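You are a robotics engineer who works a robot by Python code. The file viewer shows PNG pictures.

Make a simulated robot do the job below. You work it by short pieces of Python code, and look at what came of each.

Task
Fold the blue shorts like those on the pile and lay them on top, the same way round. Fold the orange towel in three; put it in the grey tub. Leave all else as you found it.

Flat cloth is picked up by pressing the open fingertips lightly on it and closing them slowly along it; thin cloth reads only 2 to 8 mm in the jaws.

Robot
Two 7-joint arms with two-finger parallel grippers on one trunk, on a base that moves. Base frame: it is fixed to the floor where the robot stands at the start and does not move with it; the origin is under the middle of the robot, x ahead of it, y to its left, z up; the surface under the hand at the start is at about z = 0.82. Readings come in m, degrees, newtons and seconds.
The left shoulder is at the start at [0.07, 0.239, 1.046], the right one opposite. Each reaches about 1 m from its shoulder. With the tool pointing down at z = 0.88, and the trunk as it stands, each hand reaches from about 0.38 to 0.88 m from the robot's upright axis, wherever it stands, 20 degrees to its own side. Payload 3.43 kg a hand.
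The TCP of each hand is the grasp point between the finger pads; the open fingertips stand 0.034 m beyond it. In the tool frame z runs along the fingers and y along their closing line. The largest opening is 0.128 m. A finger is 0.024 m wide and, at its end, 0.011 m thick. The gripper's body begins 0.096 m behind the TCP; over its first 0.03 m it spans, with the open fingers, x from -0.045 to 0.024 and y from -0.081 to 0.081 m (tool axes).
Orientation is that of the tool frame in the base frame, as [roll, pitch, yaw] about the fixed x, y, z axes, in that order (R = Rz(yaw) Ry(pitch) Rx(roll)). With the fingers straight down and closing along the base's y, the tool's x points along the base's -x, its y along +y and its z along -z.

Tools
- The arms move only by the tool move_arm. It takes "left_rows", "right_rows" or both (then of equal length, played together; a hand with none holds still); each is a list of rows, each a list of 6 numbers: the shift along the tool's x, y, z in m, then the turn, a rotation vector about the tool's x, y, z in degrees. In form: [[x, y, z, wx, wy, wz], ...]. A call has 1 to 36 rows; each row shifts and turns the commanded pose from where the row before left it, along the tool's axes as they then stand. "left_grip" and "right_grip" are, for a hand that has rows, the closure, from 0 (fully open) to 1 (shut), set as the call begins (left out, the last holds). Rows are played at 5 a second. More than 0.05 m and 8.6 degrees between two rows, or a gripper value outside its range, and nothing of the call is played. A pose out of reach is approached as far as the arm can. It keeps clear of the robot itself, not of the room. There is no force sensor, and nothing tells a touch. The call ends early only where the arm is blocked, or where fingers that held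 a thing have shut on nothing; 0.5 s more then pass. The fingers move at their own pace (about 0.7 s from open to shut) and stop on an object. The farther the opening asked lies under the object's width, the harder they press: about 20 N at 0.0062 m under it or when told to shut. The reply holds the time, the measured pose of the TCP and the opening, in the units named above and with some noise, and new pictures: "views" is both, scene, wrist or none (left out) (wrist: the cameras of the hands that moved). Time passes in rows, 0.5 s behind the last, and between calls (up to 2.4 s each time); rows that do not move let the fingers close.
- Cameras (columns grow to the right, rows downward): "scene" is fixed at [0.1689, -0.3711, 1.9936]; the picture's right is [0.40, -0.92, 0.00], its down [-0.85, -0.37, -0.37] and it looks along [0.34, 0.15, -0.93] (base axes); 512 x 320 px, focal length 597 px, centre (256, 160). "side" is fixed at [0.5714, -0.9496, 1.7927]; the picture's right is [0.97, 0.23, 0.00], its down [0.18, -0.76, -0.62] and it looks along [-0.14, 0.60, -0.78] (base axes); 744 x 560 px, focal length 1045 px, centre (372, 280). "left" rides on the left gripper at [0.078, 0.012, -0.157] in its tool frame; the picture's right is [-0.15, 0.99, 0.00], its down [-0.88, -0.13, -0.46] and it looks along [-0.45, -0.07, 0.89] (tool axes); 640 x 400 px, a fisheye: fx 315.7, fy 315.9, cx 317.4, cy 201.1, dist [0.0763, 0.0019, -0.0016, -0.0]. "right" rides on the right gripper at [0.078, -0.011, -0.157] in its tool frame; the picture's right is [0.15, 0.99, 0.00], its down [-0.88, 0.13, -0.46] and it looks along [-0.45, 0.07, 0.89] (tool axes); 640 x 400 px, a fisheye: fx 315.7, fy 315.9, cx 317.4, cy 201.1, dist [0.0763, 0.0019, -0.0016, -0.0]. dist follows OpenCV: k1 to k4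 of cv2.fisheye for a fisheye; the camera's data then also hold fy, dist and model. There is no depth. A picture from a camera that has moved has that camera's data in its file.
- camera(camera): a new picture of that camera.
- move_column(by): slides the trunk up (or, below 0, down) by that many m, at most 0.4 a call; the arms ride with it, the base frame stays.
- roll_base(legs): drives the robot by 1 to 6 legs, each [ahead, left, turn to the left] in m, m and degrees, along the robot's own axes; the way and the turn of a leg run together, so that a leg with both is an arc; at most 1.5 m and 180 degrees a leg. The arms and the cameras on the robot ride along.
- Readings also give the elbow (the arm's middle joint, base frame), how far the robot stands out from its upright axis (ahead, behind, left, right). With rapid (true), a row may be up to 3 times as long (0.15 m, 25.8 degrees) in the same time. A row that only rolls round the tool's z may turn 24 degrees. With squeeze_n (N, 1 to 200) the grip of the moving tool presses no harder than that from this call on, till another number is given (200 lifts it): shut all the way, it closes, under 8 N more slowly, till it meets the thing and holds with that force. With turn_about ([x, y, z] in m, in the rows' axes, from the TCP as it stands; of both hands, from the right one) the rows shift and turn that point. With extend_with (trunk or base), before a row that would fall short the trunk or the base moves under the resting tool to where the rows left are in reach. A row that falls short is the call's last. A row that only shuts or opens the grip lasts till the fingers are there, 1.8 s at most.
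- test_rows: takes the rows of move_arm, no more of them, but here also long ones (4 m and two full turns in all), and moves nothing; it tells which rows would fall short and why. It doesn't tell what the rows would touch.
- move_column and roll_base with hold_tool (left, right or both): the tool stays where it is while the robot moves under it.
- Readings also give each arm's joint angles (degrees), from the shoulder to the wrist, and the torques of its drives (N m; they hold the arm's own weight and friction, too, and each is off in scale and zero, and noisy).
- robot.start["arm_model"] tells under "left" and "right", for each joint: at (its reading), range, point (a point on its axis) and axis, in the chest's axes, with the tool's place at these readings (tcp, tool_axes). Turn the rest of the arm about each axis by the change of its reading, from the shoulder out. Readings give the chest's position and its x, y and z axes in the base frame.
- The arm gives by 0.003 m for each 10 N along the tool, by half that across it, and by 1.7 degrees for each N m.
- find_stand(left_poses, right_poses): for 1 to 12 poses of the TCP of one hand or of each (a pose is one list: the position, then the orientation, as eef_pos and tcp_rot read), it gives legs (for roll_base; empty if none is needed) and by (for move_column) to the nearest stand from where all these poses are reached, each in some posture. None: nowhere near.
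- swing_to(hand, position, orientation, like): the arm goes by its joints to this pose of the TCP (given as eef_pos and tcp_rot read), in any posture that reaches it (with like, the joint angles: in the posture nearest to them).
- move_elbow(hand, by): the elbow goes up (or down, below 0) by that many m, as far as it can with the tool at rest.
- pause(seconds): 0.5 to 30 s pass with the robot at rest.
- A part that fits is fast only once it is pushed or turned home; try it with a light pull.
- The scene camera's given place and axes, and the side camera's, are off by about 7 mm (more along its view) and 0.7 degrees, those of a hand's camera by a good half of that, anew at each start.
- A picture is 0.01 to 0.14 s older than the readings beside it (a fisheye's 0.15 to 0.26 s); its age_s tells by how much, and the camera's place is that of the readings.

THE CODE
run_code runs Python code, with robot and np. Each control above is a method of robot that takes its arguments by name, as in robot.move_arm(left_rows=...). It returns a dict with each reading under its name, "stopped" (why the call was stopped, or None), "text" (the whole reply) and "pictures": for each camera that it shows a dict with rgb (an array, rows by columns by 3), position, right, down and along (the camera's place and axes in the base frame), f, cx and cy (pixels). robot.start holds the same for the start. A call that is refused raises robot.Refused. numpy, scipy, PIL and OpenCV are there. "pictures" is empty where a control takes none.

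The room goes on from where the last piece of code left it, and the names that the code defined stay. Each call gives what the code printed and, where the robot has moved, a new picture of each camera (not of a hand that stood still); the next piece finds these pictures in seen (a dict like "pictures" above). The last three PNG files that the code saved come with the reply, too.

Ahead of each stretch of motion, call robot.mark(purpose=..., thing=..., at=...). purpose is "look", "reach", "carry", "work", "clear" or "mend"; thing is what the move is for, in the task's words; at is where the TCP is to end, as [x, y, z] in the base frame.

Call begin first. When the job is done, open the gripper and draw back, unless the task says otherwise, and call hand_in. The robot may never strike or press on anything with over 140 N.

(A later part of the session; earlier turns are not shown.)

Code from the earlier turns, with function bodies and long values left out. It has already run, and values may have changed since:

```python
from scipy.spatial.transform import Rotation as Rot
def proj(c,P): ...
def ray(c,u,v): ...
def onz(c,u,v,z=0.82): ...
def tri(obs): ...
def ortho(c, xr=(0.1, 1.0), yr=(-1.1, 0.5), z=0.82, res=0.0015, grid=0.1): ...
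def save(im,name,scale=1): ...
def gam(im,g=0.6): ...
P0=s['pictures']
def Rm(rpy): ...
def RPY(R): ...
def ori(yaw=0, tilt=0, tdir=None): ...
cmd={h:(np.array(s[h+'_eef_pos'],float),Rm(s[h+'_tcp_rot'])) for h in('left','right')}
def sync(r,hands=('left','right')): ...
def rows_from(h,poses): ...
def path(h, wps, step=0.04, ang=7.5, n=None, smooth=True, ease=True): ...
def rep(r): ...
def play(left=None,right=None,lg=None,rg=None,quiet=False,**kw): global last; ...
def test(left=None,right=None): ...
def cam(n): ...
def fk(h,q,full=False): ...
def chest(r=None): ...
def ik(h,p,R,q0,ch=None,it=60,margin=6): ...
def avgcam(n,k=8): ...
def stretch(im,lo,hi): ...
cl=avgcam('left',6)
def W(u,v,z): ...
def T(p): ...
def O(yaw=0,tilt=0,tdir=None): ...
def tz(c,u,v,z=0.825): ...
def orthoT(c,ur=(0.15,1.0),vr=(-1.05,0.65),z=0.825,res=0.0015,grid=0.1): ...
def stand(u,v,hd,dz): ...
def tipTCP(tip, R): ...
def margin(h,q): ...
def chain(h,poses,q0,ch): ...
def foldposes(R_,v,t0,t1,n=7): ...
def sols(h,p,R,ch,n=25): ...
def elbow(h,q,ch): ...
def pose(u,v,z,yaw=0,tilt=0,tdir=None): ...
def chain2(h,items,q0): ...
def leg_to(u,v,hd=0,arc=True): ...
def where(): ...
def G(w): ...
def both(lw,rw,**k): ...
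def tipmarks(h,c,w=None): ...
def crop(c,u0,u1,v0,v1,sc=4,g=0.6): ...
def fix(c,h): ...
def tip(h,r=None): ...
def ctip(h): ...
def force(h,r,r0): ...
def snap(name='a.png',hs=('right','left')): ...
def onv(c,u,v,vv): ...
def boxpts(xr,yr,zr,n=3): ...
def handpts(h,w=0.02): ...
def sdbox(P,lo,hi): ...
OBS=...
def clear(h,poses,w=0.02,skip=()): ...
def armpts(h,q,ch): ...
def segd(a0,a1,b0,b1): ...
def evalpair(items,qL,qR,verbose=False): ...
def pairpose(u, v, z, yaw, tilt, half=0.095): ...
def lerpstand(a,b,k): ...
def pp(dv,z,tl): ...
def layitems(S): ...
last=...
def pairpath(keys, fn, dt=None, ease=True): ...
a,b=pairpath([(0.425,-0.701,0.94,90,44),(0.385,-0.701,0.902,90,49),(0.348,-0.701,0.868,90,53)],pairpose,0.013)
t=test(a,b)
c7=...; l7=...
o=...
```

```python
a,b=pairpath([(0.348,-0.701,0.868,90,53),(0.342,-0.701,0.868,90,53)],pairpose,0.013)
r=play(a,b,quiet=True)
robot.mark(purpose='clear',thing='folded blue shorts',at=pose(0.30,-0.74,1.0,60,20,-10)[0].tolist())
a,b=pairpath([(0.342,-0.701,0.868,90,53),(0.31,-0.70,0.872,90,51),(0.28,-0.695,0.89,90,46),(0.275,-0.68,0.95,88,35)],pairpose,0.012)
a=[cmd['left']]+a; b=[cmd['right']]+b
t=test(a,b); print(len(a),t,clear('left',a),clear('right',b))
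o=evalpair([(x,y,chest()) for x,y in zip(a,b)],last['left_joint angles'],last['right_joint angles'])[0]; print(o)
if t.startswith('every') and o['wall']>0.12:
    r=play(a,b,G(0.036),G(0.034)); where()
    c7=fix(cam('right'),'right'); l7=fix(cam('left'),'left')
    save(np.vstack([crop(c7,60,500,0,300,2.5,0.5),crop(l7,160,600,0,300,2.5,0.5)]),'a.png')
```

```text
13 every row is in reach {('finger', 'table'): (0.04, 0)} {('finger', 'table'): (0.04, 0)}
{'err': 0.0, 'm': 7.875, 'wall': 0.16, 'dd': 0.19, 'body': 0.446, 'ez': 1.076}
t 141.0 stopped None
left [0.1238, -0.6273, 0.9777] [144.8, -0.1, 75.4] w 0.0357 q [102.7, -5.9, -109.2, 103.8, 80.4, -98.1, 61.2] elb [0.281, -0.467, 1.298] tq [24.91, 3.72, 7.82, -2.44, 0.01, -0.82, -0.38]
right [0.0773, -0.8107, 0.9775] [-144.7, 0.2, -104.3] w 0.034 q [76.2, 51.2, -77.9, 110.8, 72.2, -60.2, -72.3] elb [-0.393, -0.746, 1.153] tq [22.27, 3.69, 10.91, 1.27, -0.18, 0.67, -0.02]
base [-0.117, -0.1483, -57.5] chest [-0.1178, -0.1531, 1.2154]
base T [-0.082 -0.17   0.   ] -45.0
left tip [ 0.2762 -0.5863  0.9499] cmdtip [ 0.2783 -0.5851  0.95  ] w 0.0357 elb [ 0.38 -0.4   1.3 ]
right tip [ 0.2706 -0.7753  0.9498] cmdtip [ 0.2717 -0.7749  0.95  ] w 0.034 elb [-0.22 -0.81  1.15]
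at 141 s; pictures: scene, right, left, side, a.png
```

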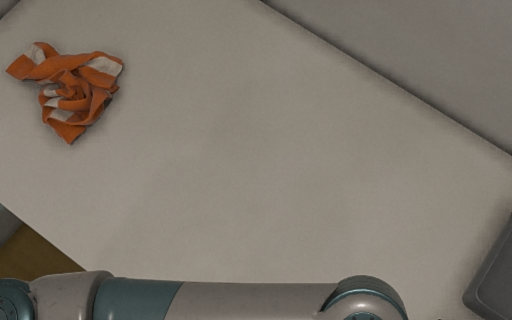

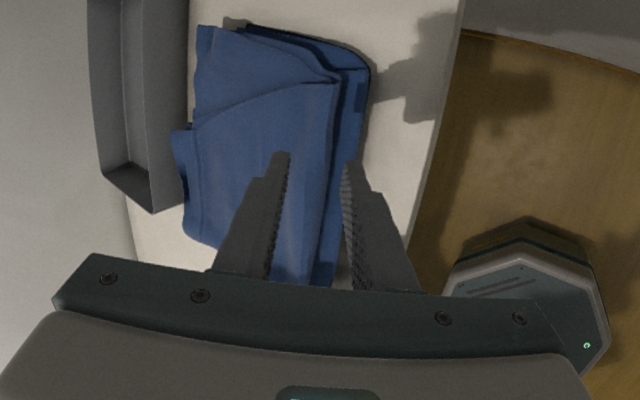

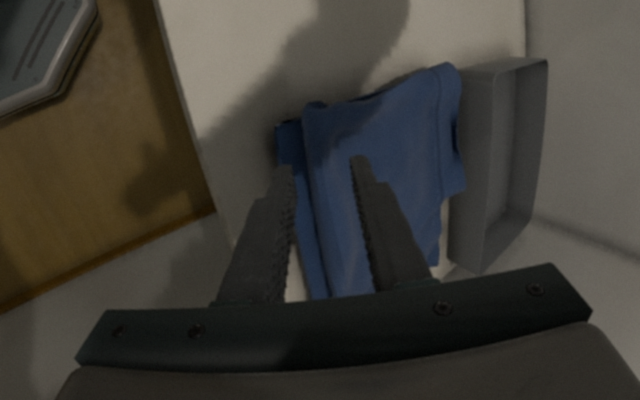

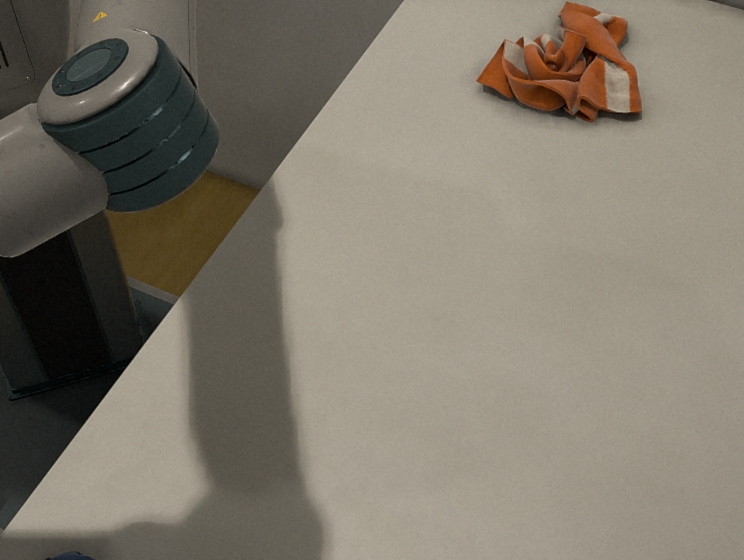

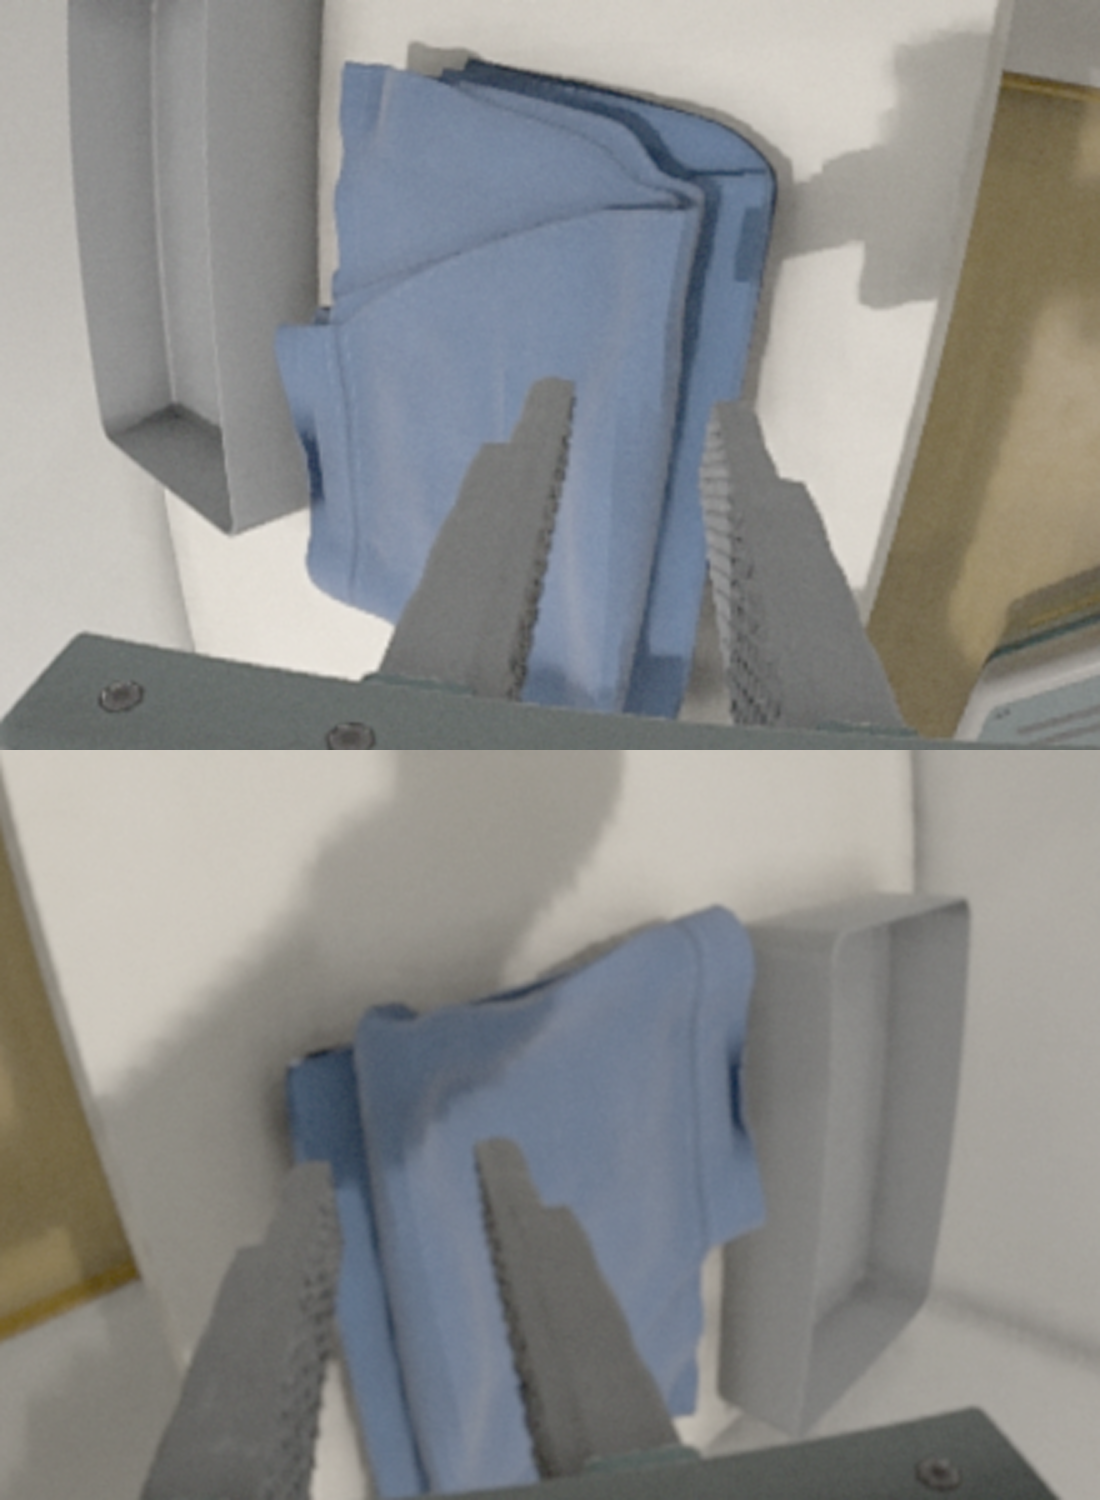

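```python
c8=fix(avgcam('right',4),'right'); l8=fix(avgcam('left',4),'left')
for nm,o in {'waist outer':[(c8,171,131),(l8,466,189)],'hem outer':[(c8,198,25),(l8,438,265)],'waist centre':[(c8,185,232),(l8,448,63)],'rim near-left':[(c8,152,213),(l8,495,75)],'rim far-left':[(c8,103,174),(l8,547,60)]}.items():
    P,e=tri(o); print(nm,T(P).round(3),np.round(e,4))
print('nose right end',tz(c8,341,78,0.852),'pile',tz(c8,370,70,0.843),'nose left',tz(l8,303,112,0.856),'pile',tz(l8,276,127,0.843))
print('tub rim near right',tz(l8,481,274,0.89),'far right',tz(l8,530,222,0.89))
save(np.hstack([gam(orthoT(c8,(0.22,0.7),(-0.95,-0.5),0.856,0.0007,0.05),0.5),gam(orthoT(l8,(0.22,0.7),(-0.95,-0.5),0.856,0.0007,0.05),0.5)]),'a.png')
```

```text
waist outer [ 0.563 -0.731  0.88 ] [0.001 0.001]
hem outer [ 0.534 -0.876  0.853] [0.0019 0.0019]
waist centre [ 0.572 -0.548  0.855] [0.0047 0.0047]
rim near-left [ 0.634 -0.571  0.888] [0.0011 0.0011]
rim far-left [ 0.879 -0.569  0.886] [0.0025 0.0025]
nose right end [ 0.317  -0.8316  0.852 ] pile [ 0.2936 -0.8429  0.843 ] nose left [ 0.3263 -0.5594  0.856 ] pile [ 0.3018 -0.5679  0.843 ]
tub rim near right [ 0.6262 -0.9397  0.89  ] far right [ 0.8601 -0.9384  0.89  ]
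at 141 s; pictures: a.png
```

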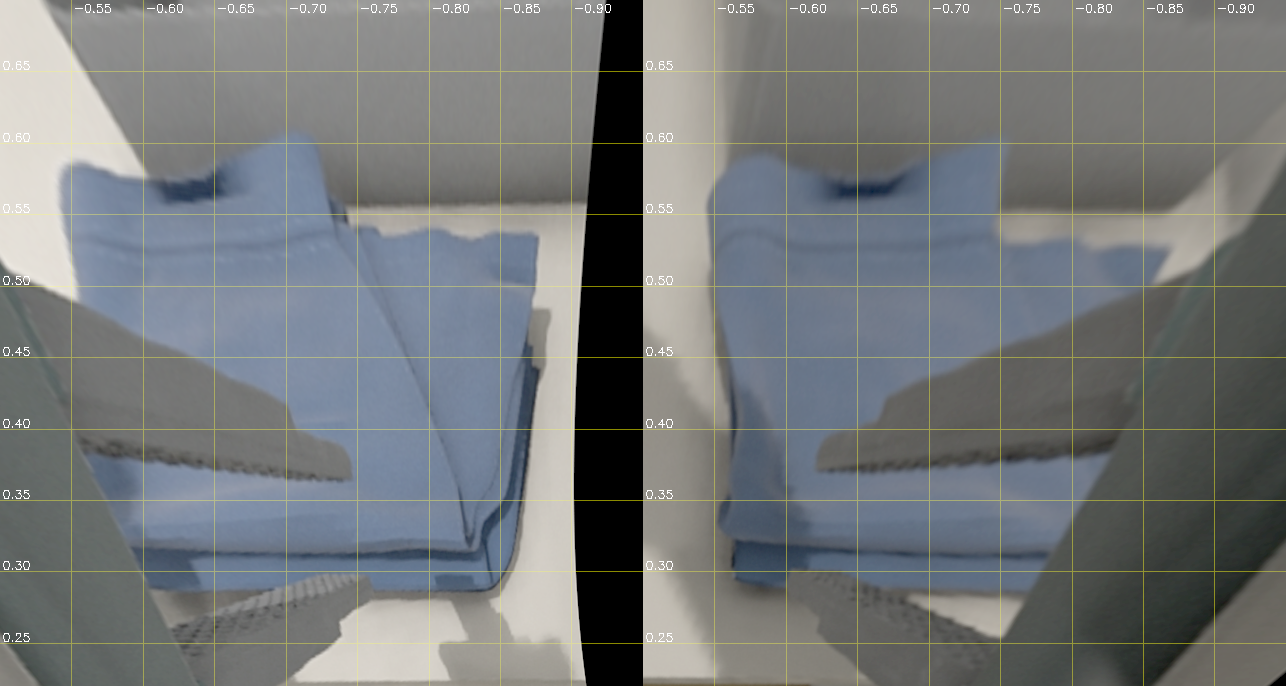

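```python
cs=avgcam('side',10); cc=avgcam('scene',10)
save(crop(cs,465,655,0,135,7,0.6),'a.png')
save(crop(cc,0,135,30,155,8,0.6),'b.png')
save(crop(cl,470,640,0,135,7,0.6),'c.png')
```

```text
at 141 s; pictures: a.png, b.png, c.png
```

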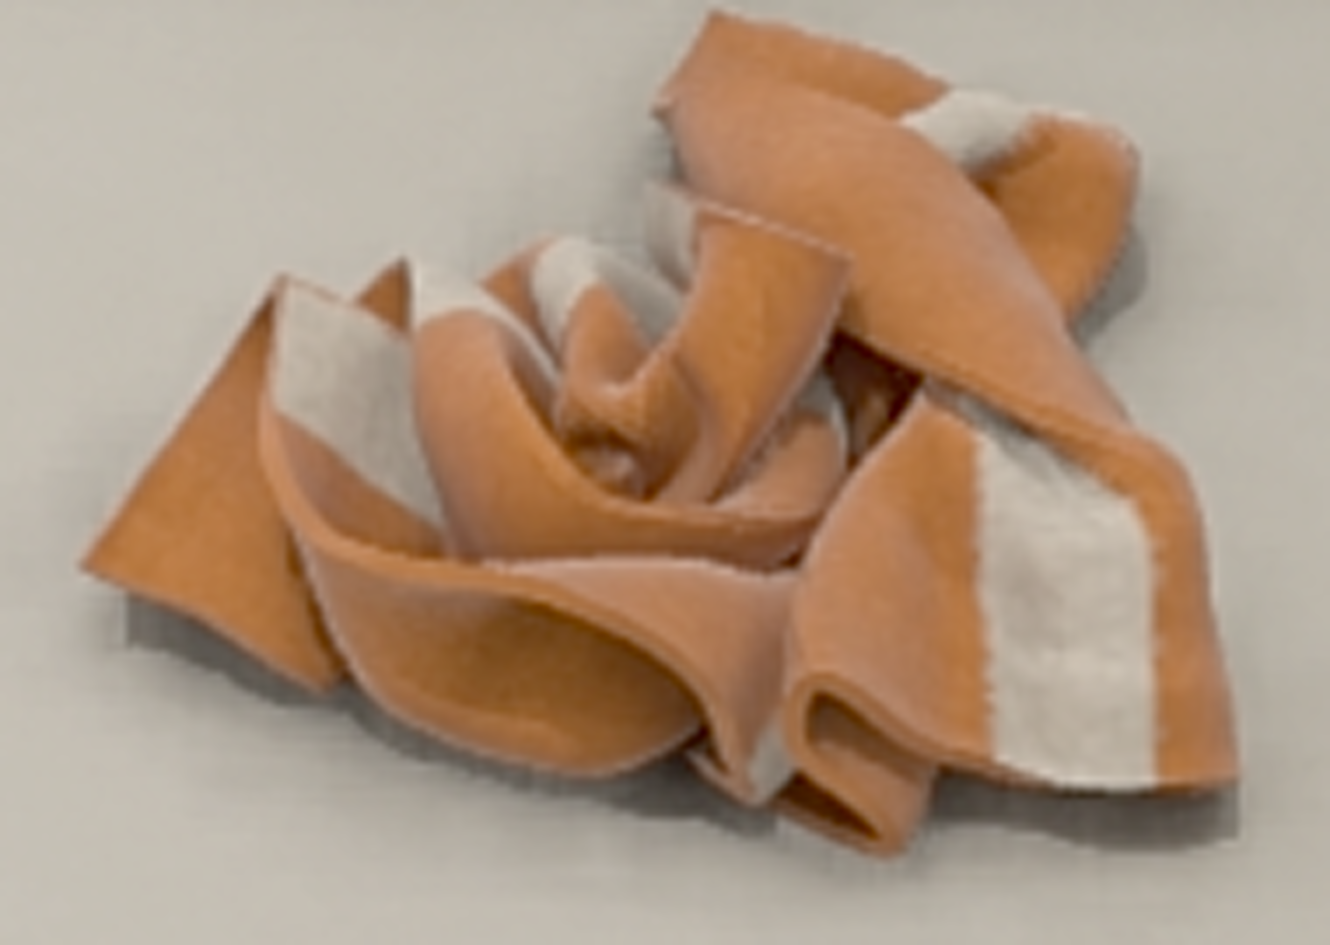

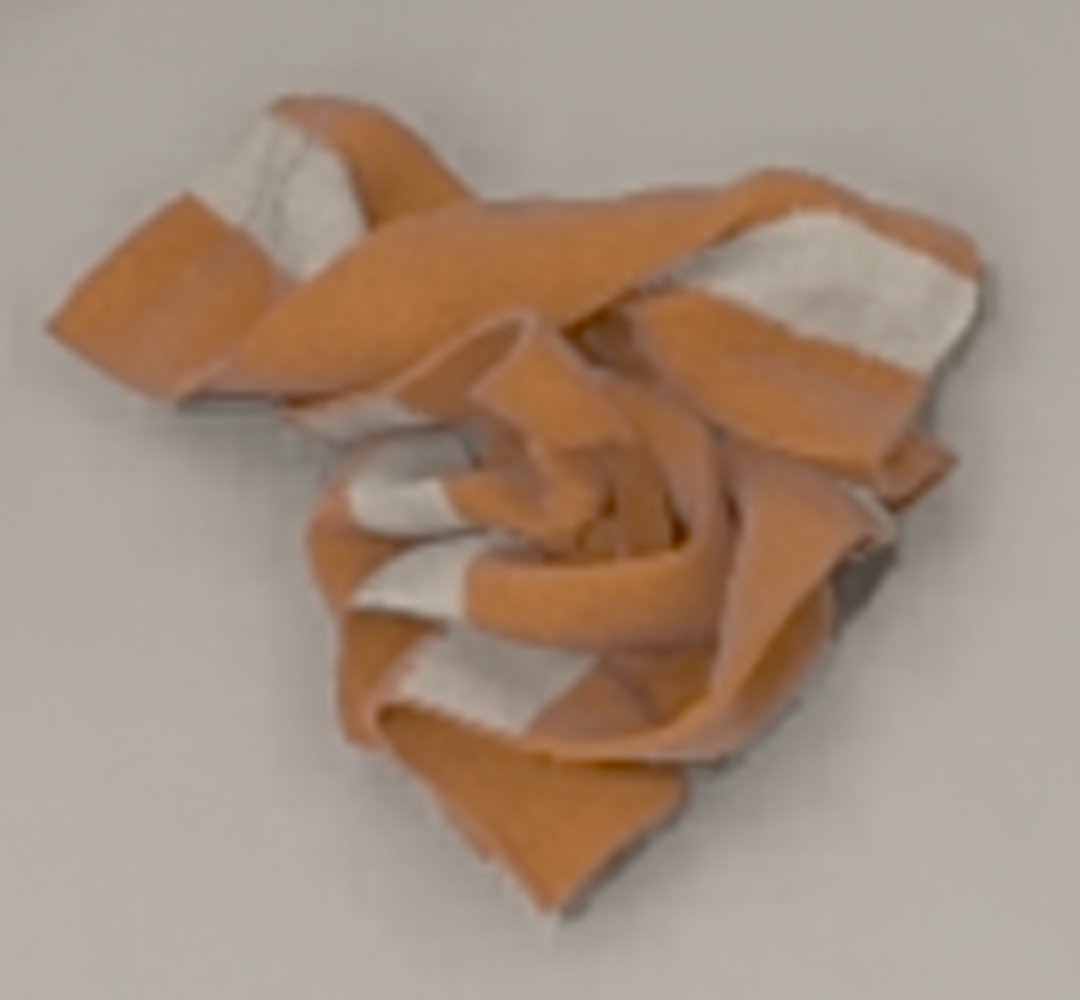

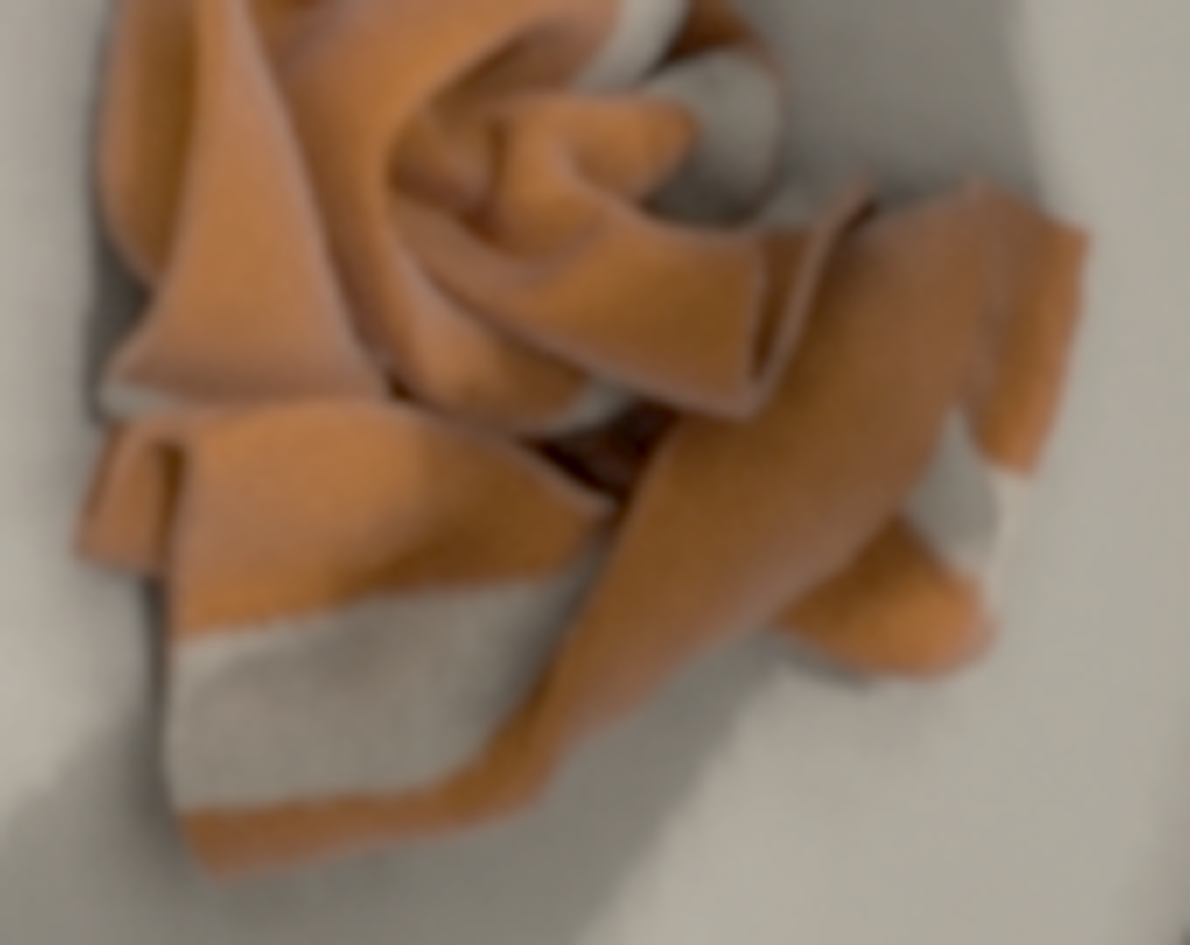

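```python
# correct the scene camera with table points measured by the side and hand cameras
from scipy.optimize import least_squares
def adj(c,x):
    c=dict(c); R=Rot.from_rotvec(x[:3]); c['position']=c['position']+x[3:6]
    for k in('right','down','along'): c[k]=R.apply(c[k])
    return c
ref=[((469.5,148.5),(0.9085,-0.436,0.825)),((401.5,254),(0.628,-0.429,0.825)),((383,283),(0.560,-0.432,0.825)),((314,214),(0.594,-0.244,0.825)),((257,71),(0.792,0.044,0.825)),((143.5,207),(0.399,0.050,0.825)),((225,153),(0.593,-0.018,0.825))]
sc0=P0['scene']
xs=least_squares(lambda x:np.r_[np.concatenate([proj(adj(sc0,x),W(*p))-uv for uv,p in ref]),x[:3]/0.012,x[3:]/0.008],np.zeros(6)).x
print(xs.round(4),[(proj(adj(sc0,xs),W(*p))-uv).round(1) for uv,p in ref])
def S_(c): return adj(c,xs)
sc=S_(cc)
sz=lambda x,y:(465+x/7-0.4,y/7-0.4); cz=lambda x,y:(x/8-0.45,30+y/8-0.45)
for nm,p,q in [('B',(715,12),(48,327)),('C',(82,570),(550,910)),('A?',(1238,778),(978,270)),('Sfold',(885,855),(955,458)),('top',(850,258),(530,312)),('B stripe',(950,90),(188,195)),('B fold',(655,108),(170,402)),('C2',(325,692),(688,795))]:
    P,e=tri([(cs,*sz(*p)),(sc,*cz(*q))]); print(nm,T(P).round(3),np.round(e,4))
save(np.hstack([gam(orthoT(sc,(0.35,0.72),(0.2,0.6),0.84,0.0006,0.05),0.6),gam(orthoT(cs,(0.35,0.72),(0.2,0.6),0.84,0.0006,0.05),0.6)]),'a.png')
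```

```text
[-0.0155  0.0041 -0.0041  0.0001 -0.004   0.009 ] [array([1.3, 1.3]), array([-0.9, -0.8]), array([ 1.1, -1.2]), array([ 0.3, -0.1]), array([-0.4,  0.6]), array([-1.7, -0.2]), array([0.4, 0.6])]
B [0.463 0.496 0.824] [0.0016 0.0016]
C [0.413 0.26  0.834] [0.0019 0.0019]
A? [0.632 0.3   0.83 ] [0.003 0.003]
Sfold [0.58  0.266 0.822] [0.0035 0.0035]
top [0.531 0.355 0.883] [0.0017 0.0017]
B stripe [0.517 0.494 0.823] [0.0021 0.0021]
B fold [0.465 0.447 0.833] [0.0009 0.0009]
C2 [0.463 0.261 0.819] [0. 0.]
at 141 s; pictures: a.png
```

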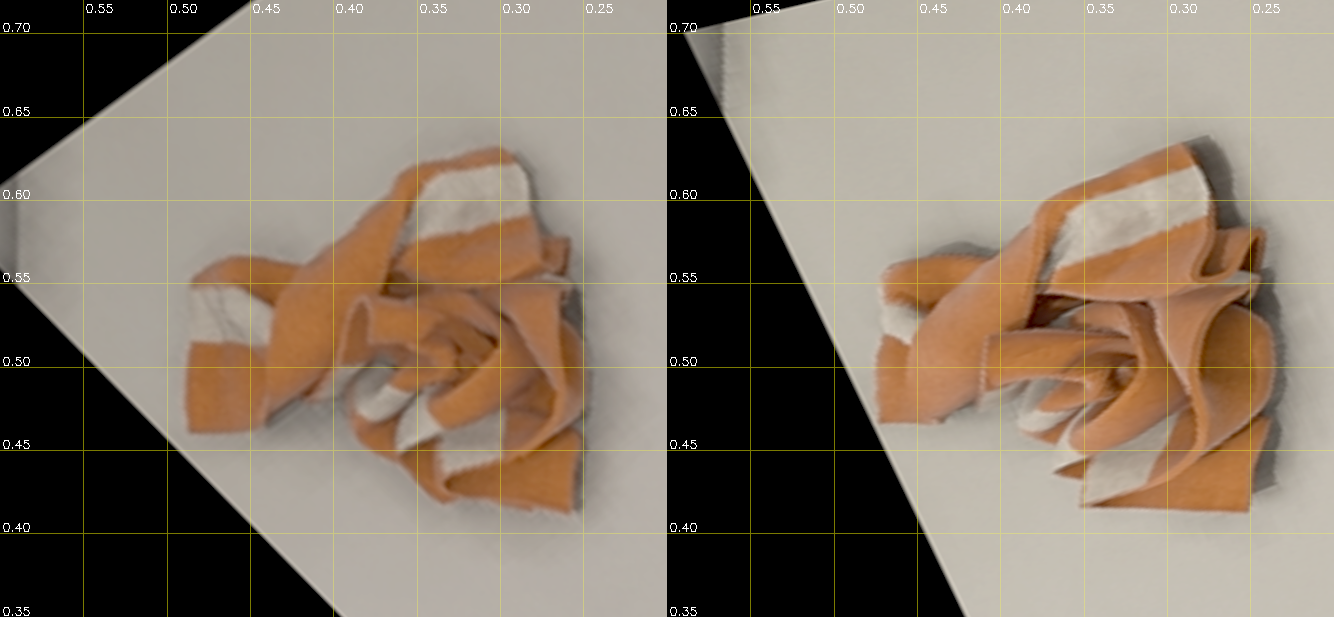

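```python
where()
robot.mark(purpose='reach',thing='orange towel',at=W(0.45,0.42,1.03).tolist())
a,b=both([pose(0.36,-0.60,1.01,-70,15,-10),pose(0.40,-0.62,1.03,-45,0)],[pose(0.25,-0.78,1.0,50,15,-10),pose(0.16,-0.80,1.02,0,0)],step=0.035,ang=7.5)
t=test(a,b); print(len(a),t,clear('left',a),clear('right',b))
o=evalpair([(x,y,chest()) for x,y in zip(a,b)],last['left_joint angles'],last['right_joint angles'])[0]; print(o)
if t.startswith('every') and o['wall']>0.12:
    r=play(a,b,G(0.055),G(0.055)); where()
    l9=fix(avgcam('left',3),'left'); c9=fix(cam('right'),'right')
    save(crop(l9,0,480,0,300,2.5,0.5),'a.png')
```

```text
base T [-0.082 -0.17   0.   ] -45.0
left tip [ 0.2762 -0.5863  0.9499] cmdtip [ 0.2783 -0.5851  0.95  ] w 0.0357 elb [ 0.38 -0.4   1.3 ]
right tip [ 0.2706 -0.7753  0.9498] cmdtip [ 0.2717 -0.7749  0.95  ] w 0.034 elb [-0.22 -0.81  1.15]
13 every row is in reach {} {}
{'err': 0.0, 'm': 18.795, 'wall': 0.157, 'dd': 0.182, 'body': 0.458, 'ez': 1.159}
t 144.2 stopped None
left [0.2544, -0.6923, 1.0638] [180.0, 0.0, 122.3] w 0.0546 q [100.7, 14.5, -93.8, 80.5, 100.1, -90.5, 65.4] elb [0.409, -0.387, 1.294] tq [29.82, 2.22, 8.78, -2.73, 0.36, -0.31, -0.39]
right [-0.0186, -0.8166, 1.0534] [179.9, 0.2, 167.7] w 0.055 q [91.0, 45.8, -79.7, 99.7, 92.3, -100.4, 9.1] elb [-0.35, -0.76, 1.229] tq [23.74, -0.05, 10.56, -0.95, 0.11, 0.01, -0.02]
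base [-0.117, -0.1483, -57.5] chest [-0.1168, -0.1531, 1.2171]
base T [-0.082 -0.17   0.   ] -45.0
left tip [ 0.3982 -0.6208  1.0298] cmdtip [ 0.4  -0.62  1.03] w 0.0546 elb [ 0.48 -0.29  1.29]
right tip [ 0.1587 -0.8012  1.0194] cmdtip [ 0.16 -0.8   1.02] w 0.055 elb [-0.18 -0.82  1.23]
at 144 s; pictures: scene, right, left, side, a.png
```

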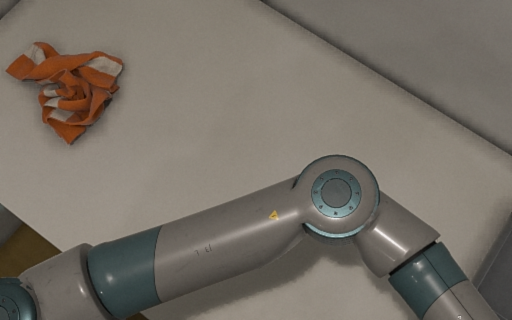

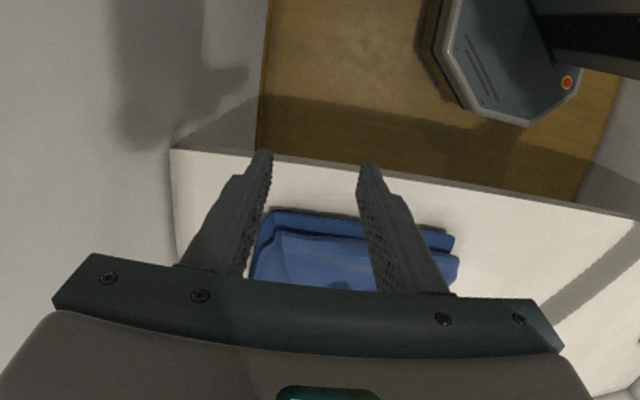

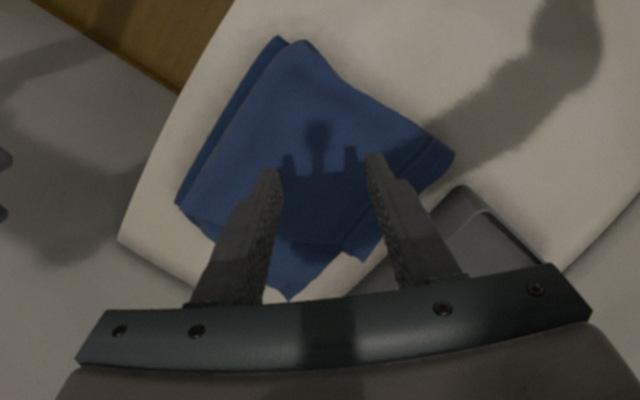

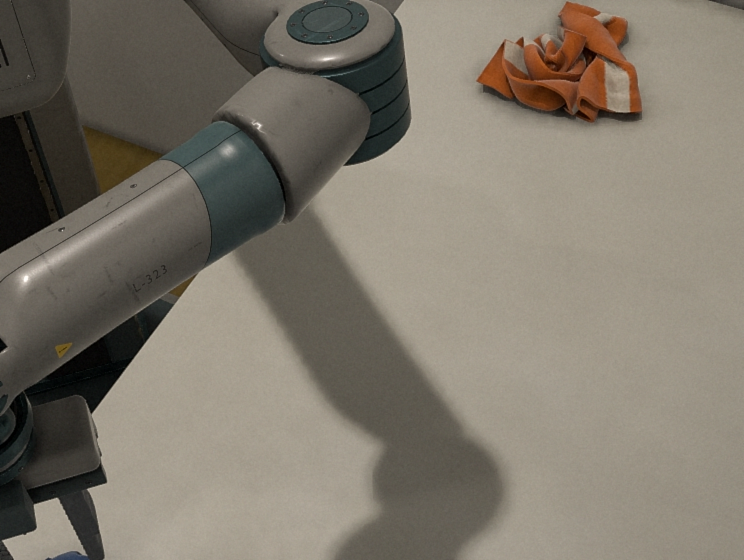

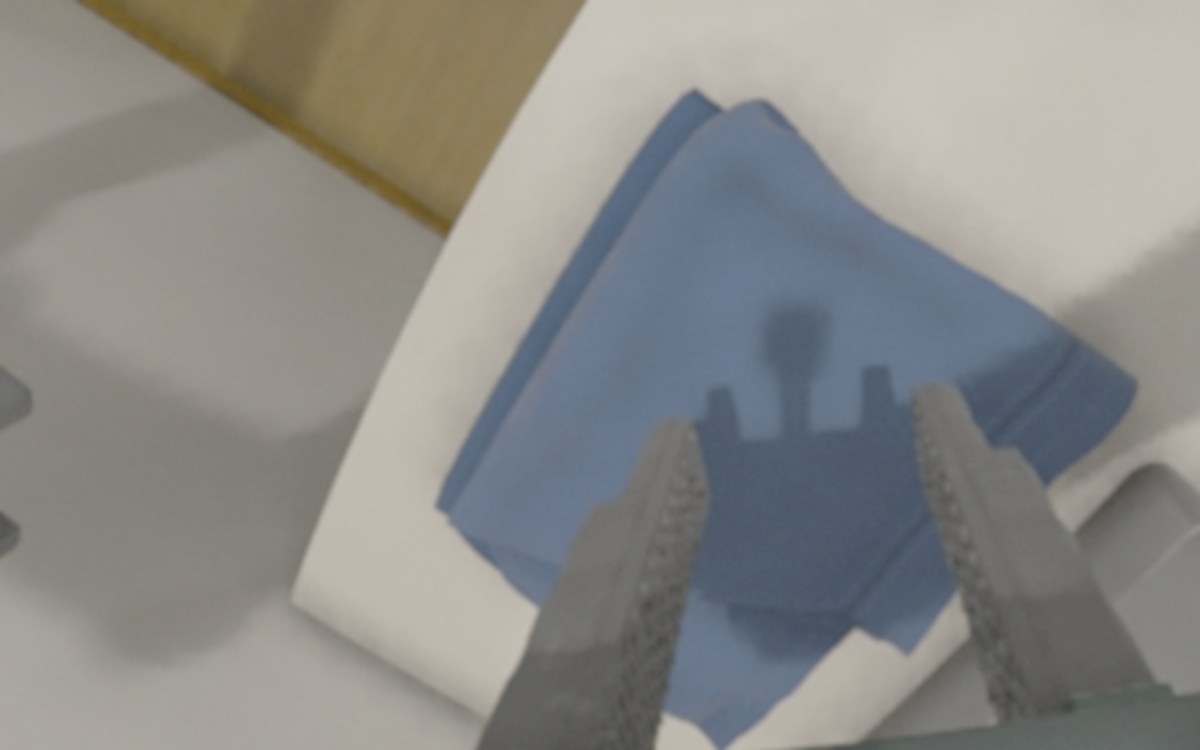

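```python
print('left wall',tz(cs,705,0,0.82),tz(cs,743,8,0.82))
OBS['wallL']=([-1,0.60,0],[2,2,3]); OBS['tub']=([0.615,-0.945,0.8],[0.885,-0.565,0.89])
lg=leg_to(-0.055,-0.055,34); print(lg)
r=robot.roll_base(legs=[lg]); last=r; sync(r); rep(r); where()
l10=fix(avgcam('left',8),'left'); c10=fix(avgcam('right',8),'right')
save(crop(l10,160,480,40,280,4,0.55),'a.png'); save(crop(c10,380,640,40,280,4,0.55),'b.png')
```

```text
left wall [0.6476 0.5929 0.82  ] [0.7038 0.5985 0.82  ]
[0.017310086813612405, 0.1270022345559667, 79.0]
t 148.5 stopped None
left [0.533, 0.2353, 1.0638] [179.9, 0.0, -157.2] w 0.0546 q [100.7, 14.4, -93.8, 80.3, 100.1, -90.6, 65.6] elb [0.259, 0.439, 1.294] tq [29.22, 2.5, 8.11, -3.16, 0.33, -0.28, -0.38]
right [0.6079, -0.0549, 1.0532] [180.0, 0.1, -112.1] w 0.055 q [90.9, 45.8, -79.7, 99.9, 92.3, -100.5, 9.1] elb [0.496, -0.3719, 1.229] tq [23.44, 0.25, 10.09, -1.04, 0.04, 0.04, -0.06]
base [-0.071, -0.0413, 22.8] chest [-0.062, -0.0384, 1.2171]
base T [-0.06  -0.056  0.   ] 35.3
left tip [0.4694 0.3451 1.0298] cmdtip [0.4694 0.3451 1.0298] w 0.0546 elb [0.16 0.48 1.29]
right tip [0.6054 0.078  1.0192] cmdtip [0.6054 0.078  1.0192] w 0.055 elb [ 0.56 -0.26  1.23]
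at 148 s; pictures: scene, right, left, side, a.png, b.png
```

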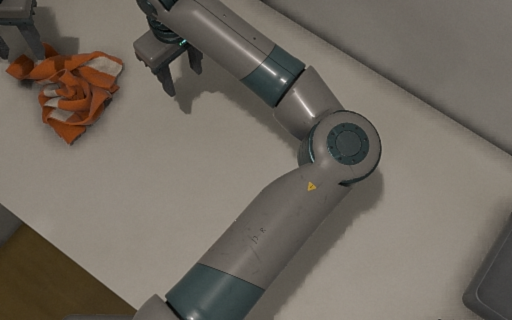

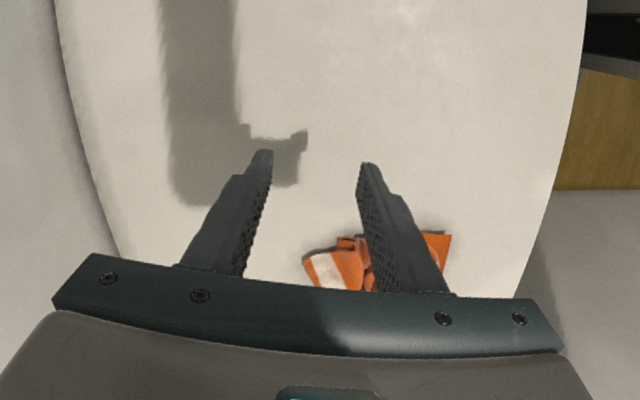

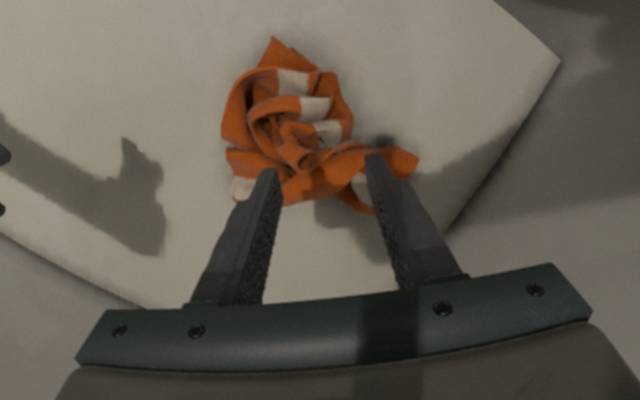

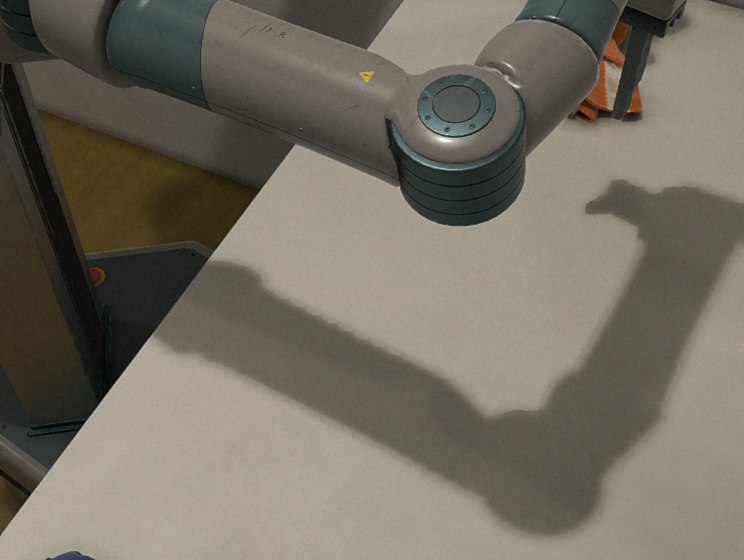

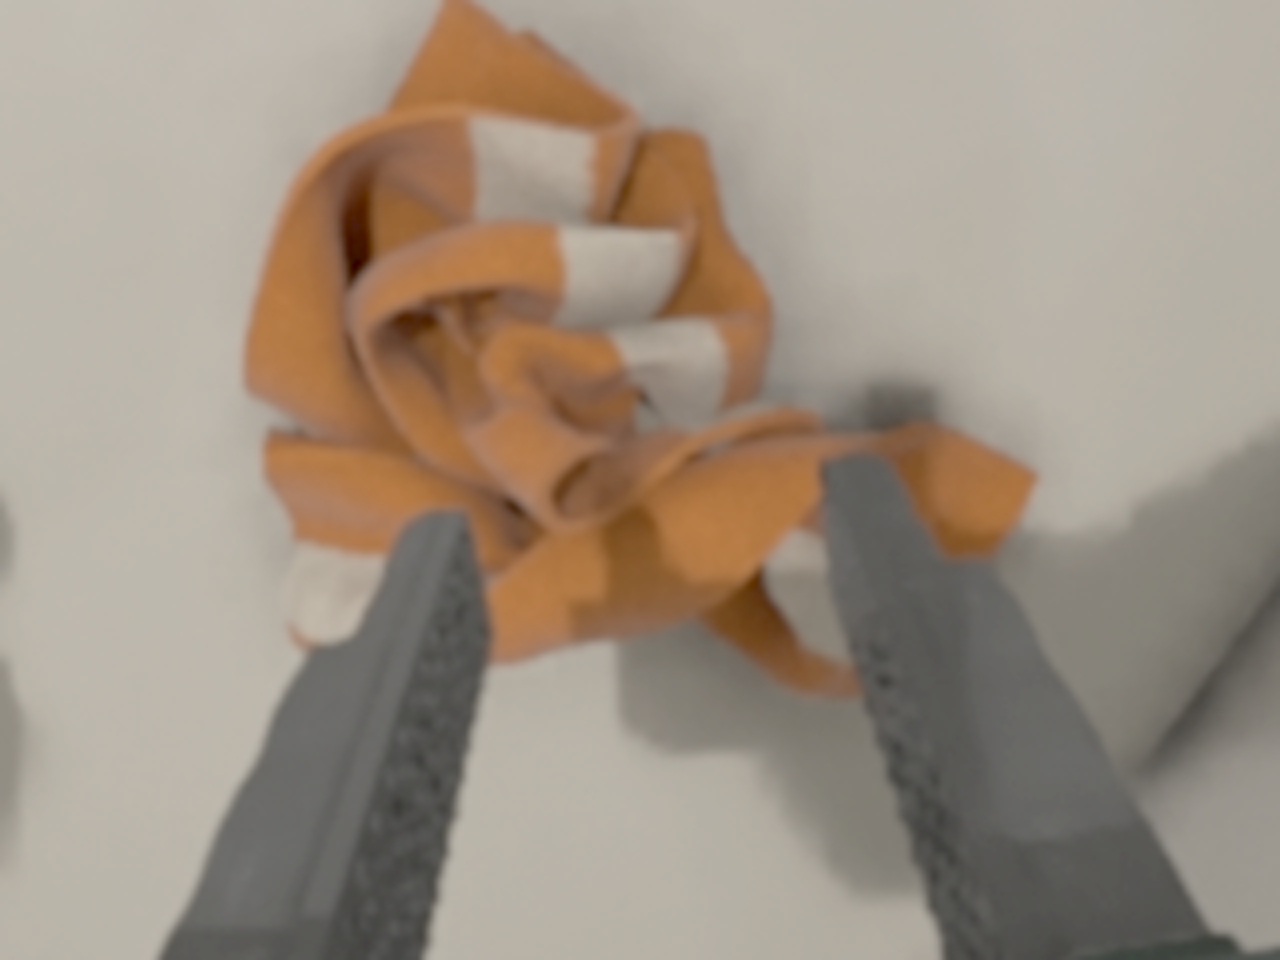

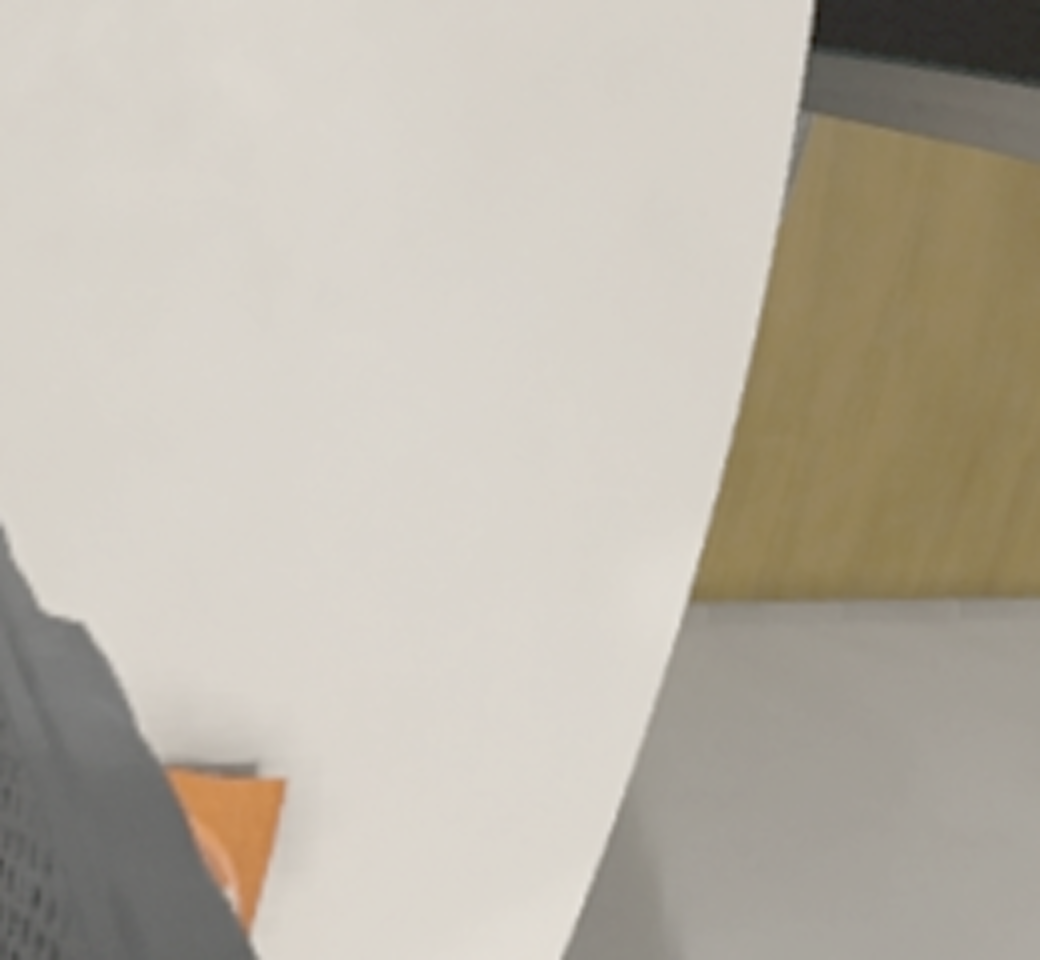

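```python
save(crop(c10,290,470,220,300,7,0.55),'a.png')
print('B',T(tri([(cs,*sz(715,12)),(sc,*cz(48,327)),(l10,419,159)])[0]).round(4), tz(l10,419,159,0.824))
```

```text
B [0.4616 0.4867 0.8304] [0.4589 0.4845 0.824 ]
at 148 s; pictures: a.png
```

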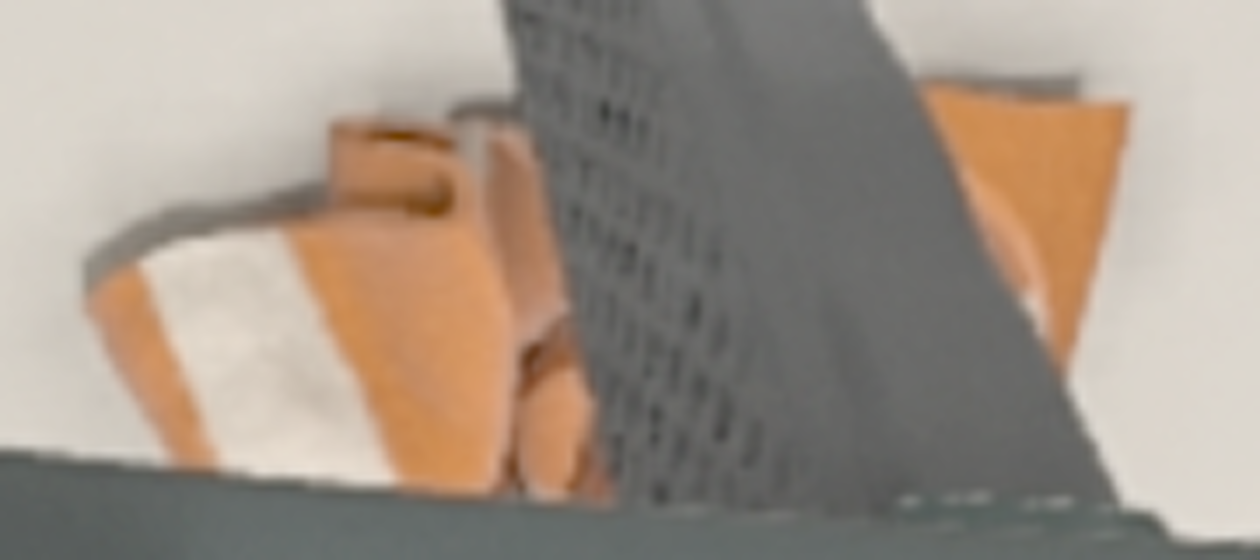

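```python
robot.mark(purpose='reach',thing='orange towel (free corner)',at=pose(0.477,0.472,0.825,-90,12,90)[0].tolist())
a=path('left',[pose(0.475,0.40,0.97,-40,6,90),pose(0.477,0.462,0.90,-88,12,90),pose(0.477,0.472,0.852,-90,12,90)],step=0.03,ang=7.5)
t=test(left=a); print(len(a),t,clear('left',a,0.055))
o=evalpair([(x,cmd['right'],chest()) for x in a],last['left_joint angles'],last['right_joint angles'])[0]; print(o)
if t.startswith('every') and o['wall']>0.11:
    r=play(left=a,lg=G(0.048)); where(); snap(hs=('left',))
```

```text
19 every row is in reach {}
{'err': 0.0, 'm': 21.011, 'wall': 0.115, 'dd': 0.3, 'body': 0.577, 'ez': 1.198}
t 152.9 stopped None
left [0.5663, 0.3506, 0.8857] [-179.9, -11.9, 77.4] w 0.0477 q [88.3, 16.0, -103.2, 71.8, 81.3, -80.8, -67.5] elb [0.258, 0.452, 1.197] tq [30.6, 2.81, 8.95, -1.74, -0.05, -0.27, -0.4]
right [0.6079, -0.055, 1.0531] [180.0, 0.1, -112.1] w 0.055 q [91.0, 45.9, -79.7, 99.9, 92.3, -100.5, 9.1] elb [0.496, -0.372, 1.228] tq [23.56, 0.55, 10.1, 0.07, 0.01, -0.01, 0.01]
base [-0.071, -0.0413, 22.8] chest [-0.0618, -0.0383, 1.2167]
base T [-0.06  -0.056  0.   ] 35.3
left tip [0.4769 0.4719 0.8524] cmdtip [0.477 0.472 0.852] w 0.0477 elb [0.15 0.5  1.2 ]
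right tip [0.6054 0.0779 1.0191] cmdtip [0.6054 0.078  1.0192] w 0.055 elb [ 0.56 -0.26  1.23]
at 153 s; pictures: scene, left, side, a.png
```

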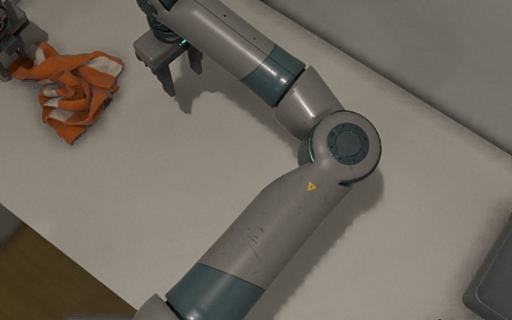

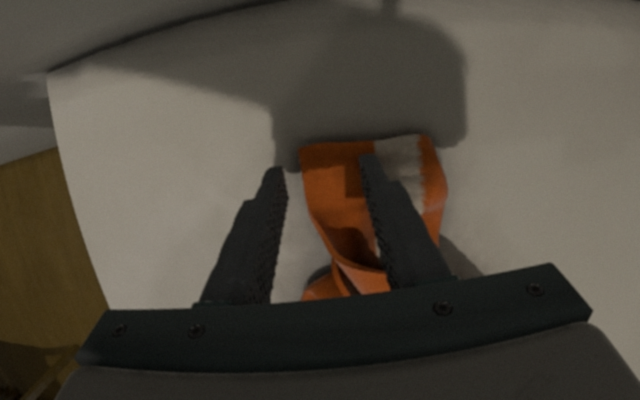

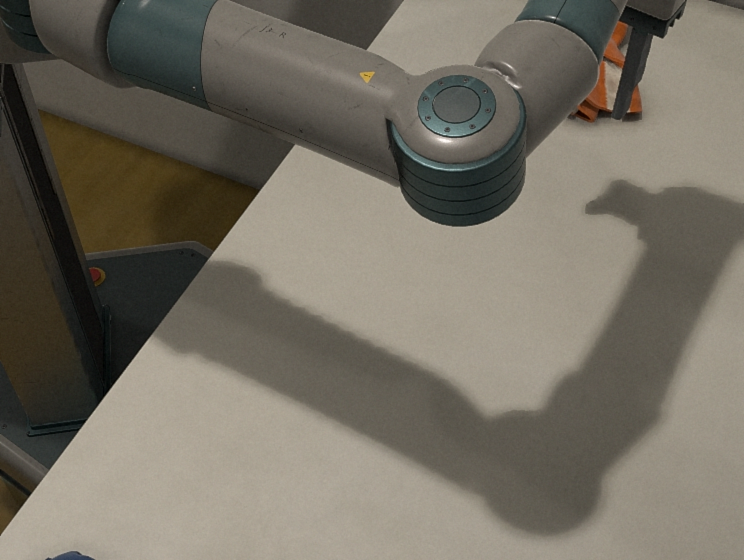

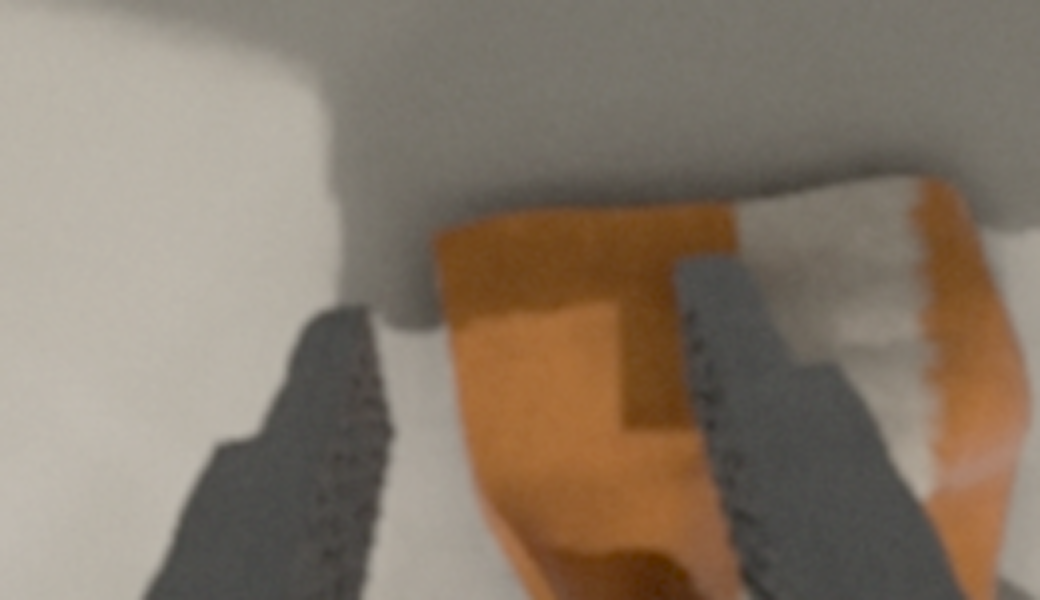

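```python
c=fix(seen['left'],'left'); Bc=tz(c,298.5,149,0.825); print(Bc,tz(c,373,141,0.826))
u0=float(Bc[0])+0.024-0.007; v0=float(Bc[1])-0.014
robot.mark(purpose='work',thing='orange towel: pinch the corner',at=pose(u0+0.017,v0,0.823,-90,12,90)[0].tolist())
r0=play(left=path('left',[pose(u0,v0,0.832,-90,12,90)],step=0.012),quiet=True)
for z in(0.8245,0.821):
    r=play(left=[pose(u0,v0,z,-90,12,90)],quiet=True); f=force('left',r,r0); print(z,tip('left').round(4),f)
    if f[2]>3.5: break
zc=z
if f[2]<2.5:
    zc=z-0.002; r=play(left=[pose(u0,v0,zc,-90,12,90)],quiet=True); print(zc,tip('left').round(4),force('left',r,r0))
for w in(0.037,0.026,0.016,0.0):
    d=(0.048-max(w,0.008))/2*0.9
    r=play(left=[pose(u0+d,v0,zc,-90,12,90)],lg=G(w),quiet=True)
    print(w,r['left_grip_width'],tip('left').round(4),force('left',r,r0))
snap(hs=('left',))
```

```text
[0.4619 0.4924 0.825 ] [0.5162 0.4908 0.826 ]
0.8245 [0.4785 0.4784 0.8252] [ 0.7 -0.4 -0.3]
0.821 [0.4786 0.4784 0.8241] [ 0.1 -1.1  2.7]
0.037 0.037 [0.484  0.4788 0.824 ] [-0.1  1.6  3.8]
0.026 0.0258 [0.4892 0.4787 0.8242] [0.3 0.8 4.2]
0.016 0.0155 [0.4929 0.4788 0.8241] [1.  0.8 3.1]
0.0 0.0055 [0.4968 0.4789 0.8244] [-0.1  1.   3.7]
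at 159 s; pictures: scene, left, side, a.png
```

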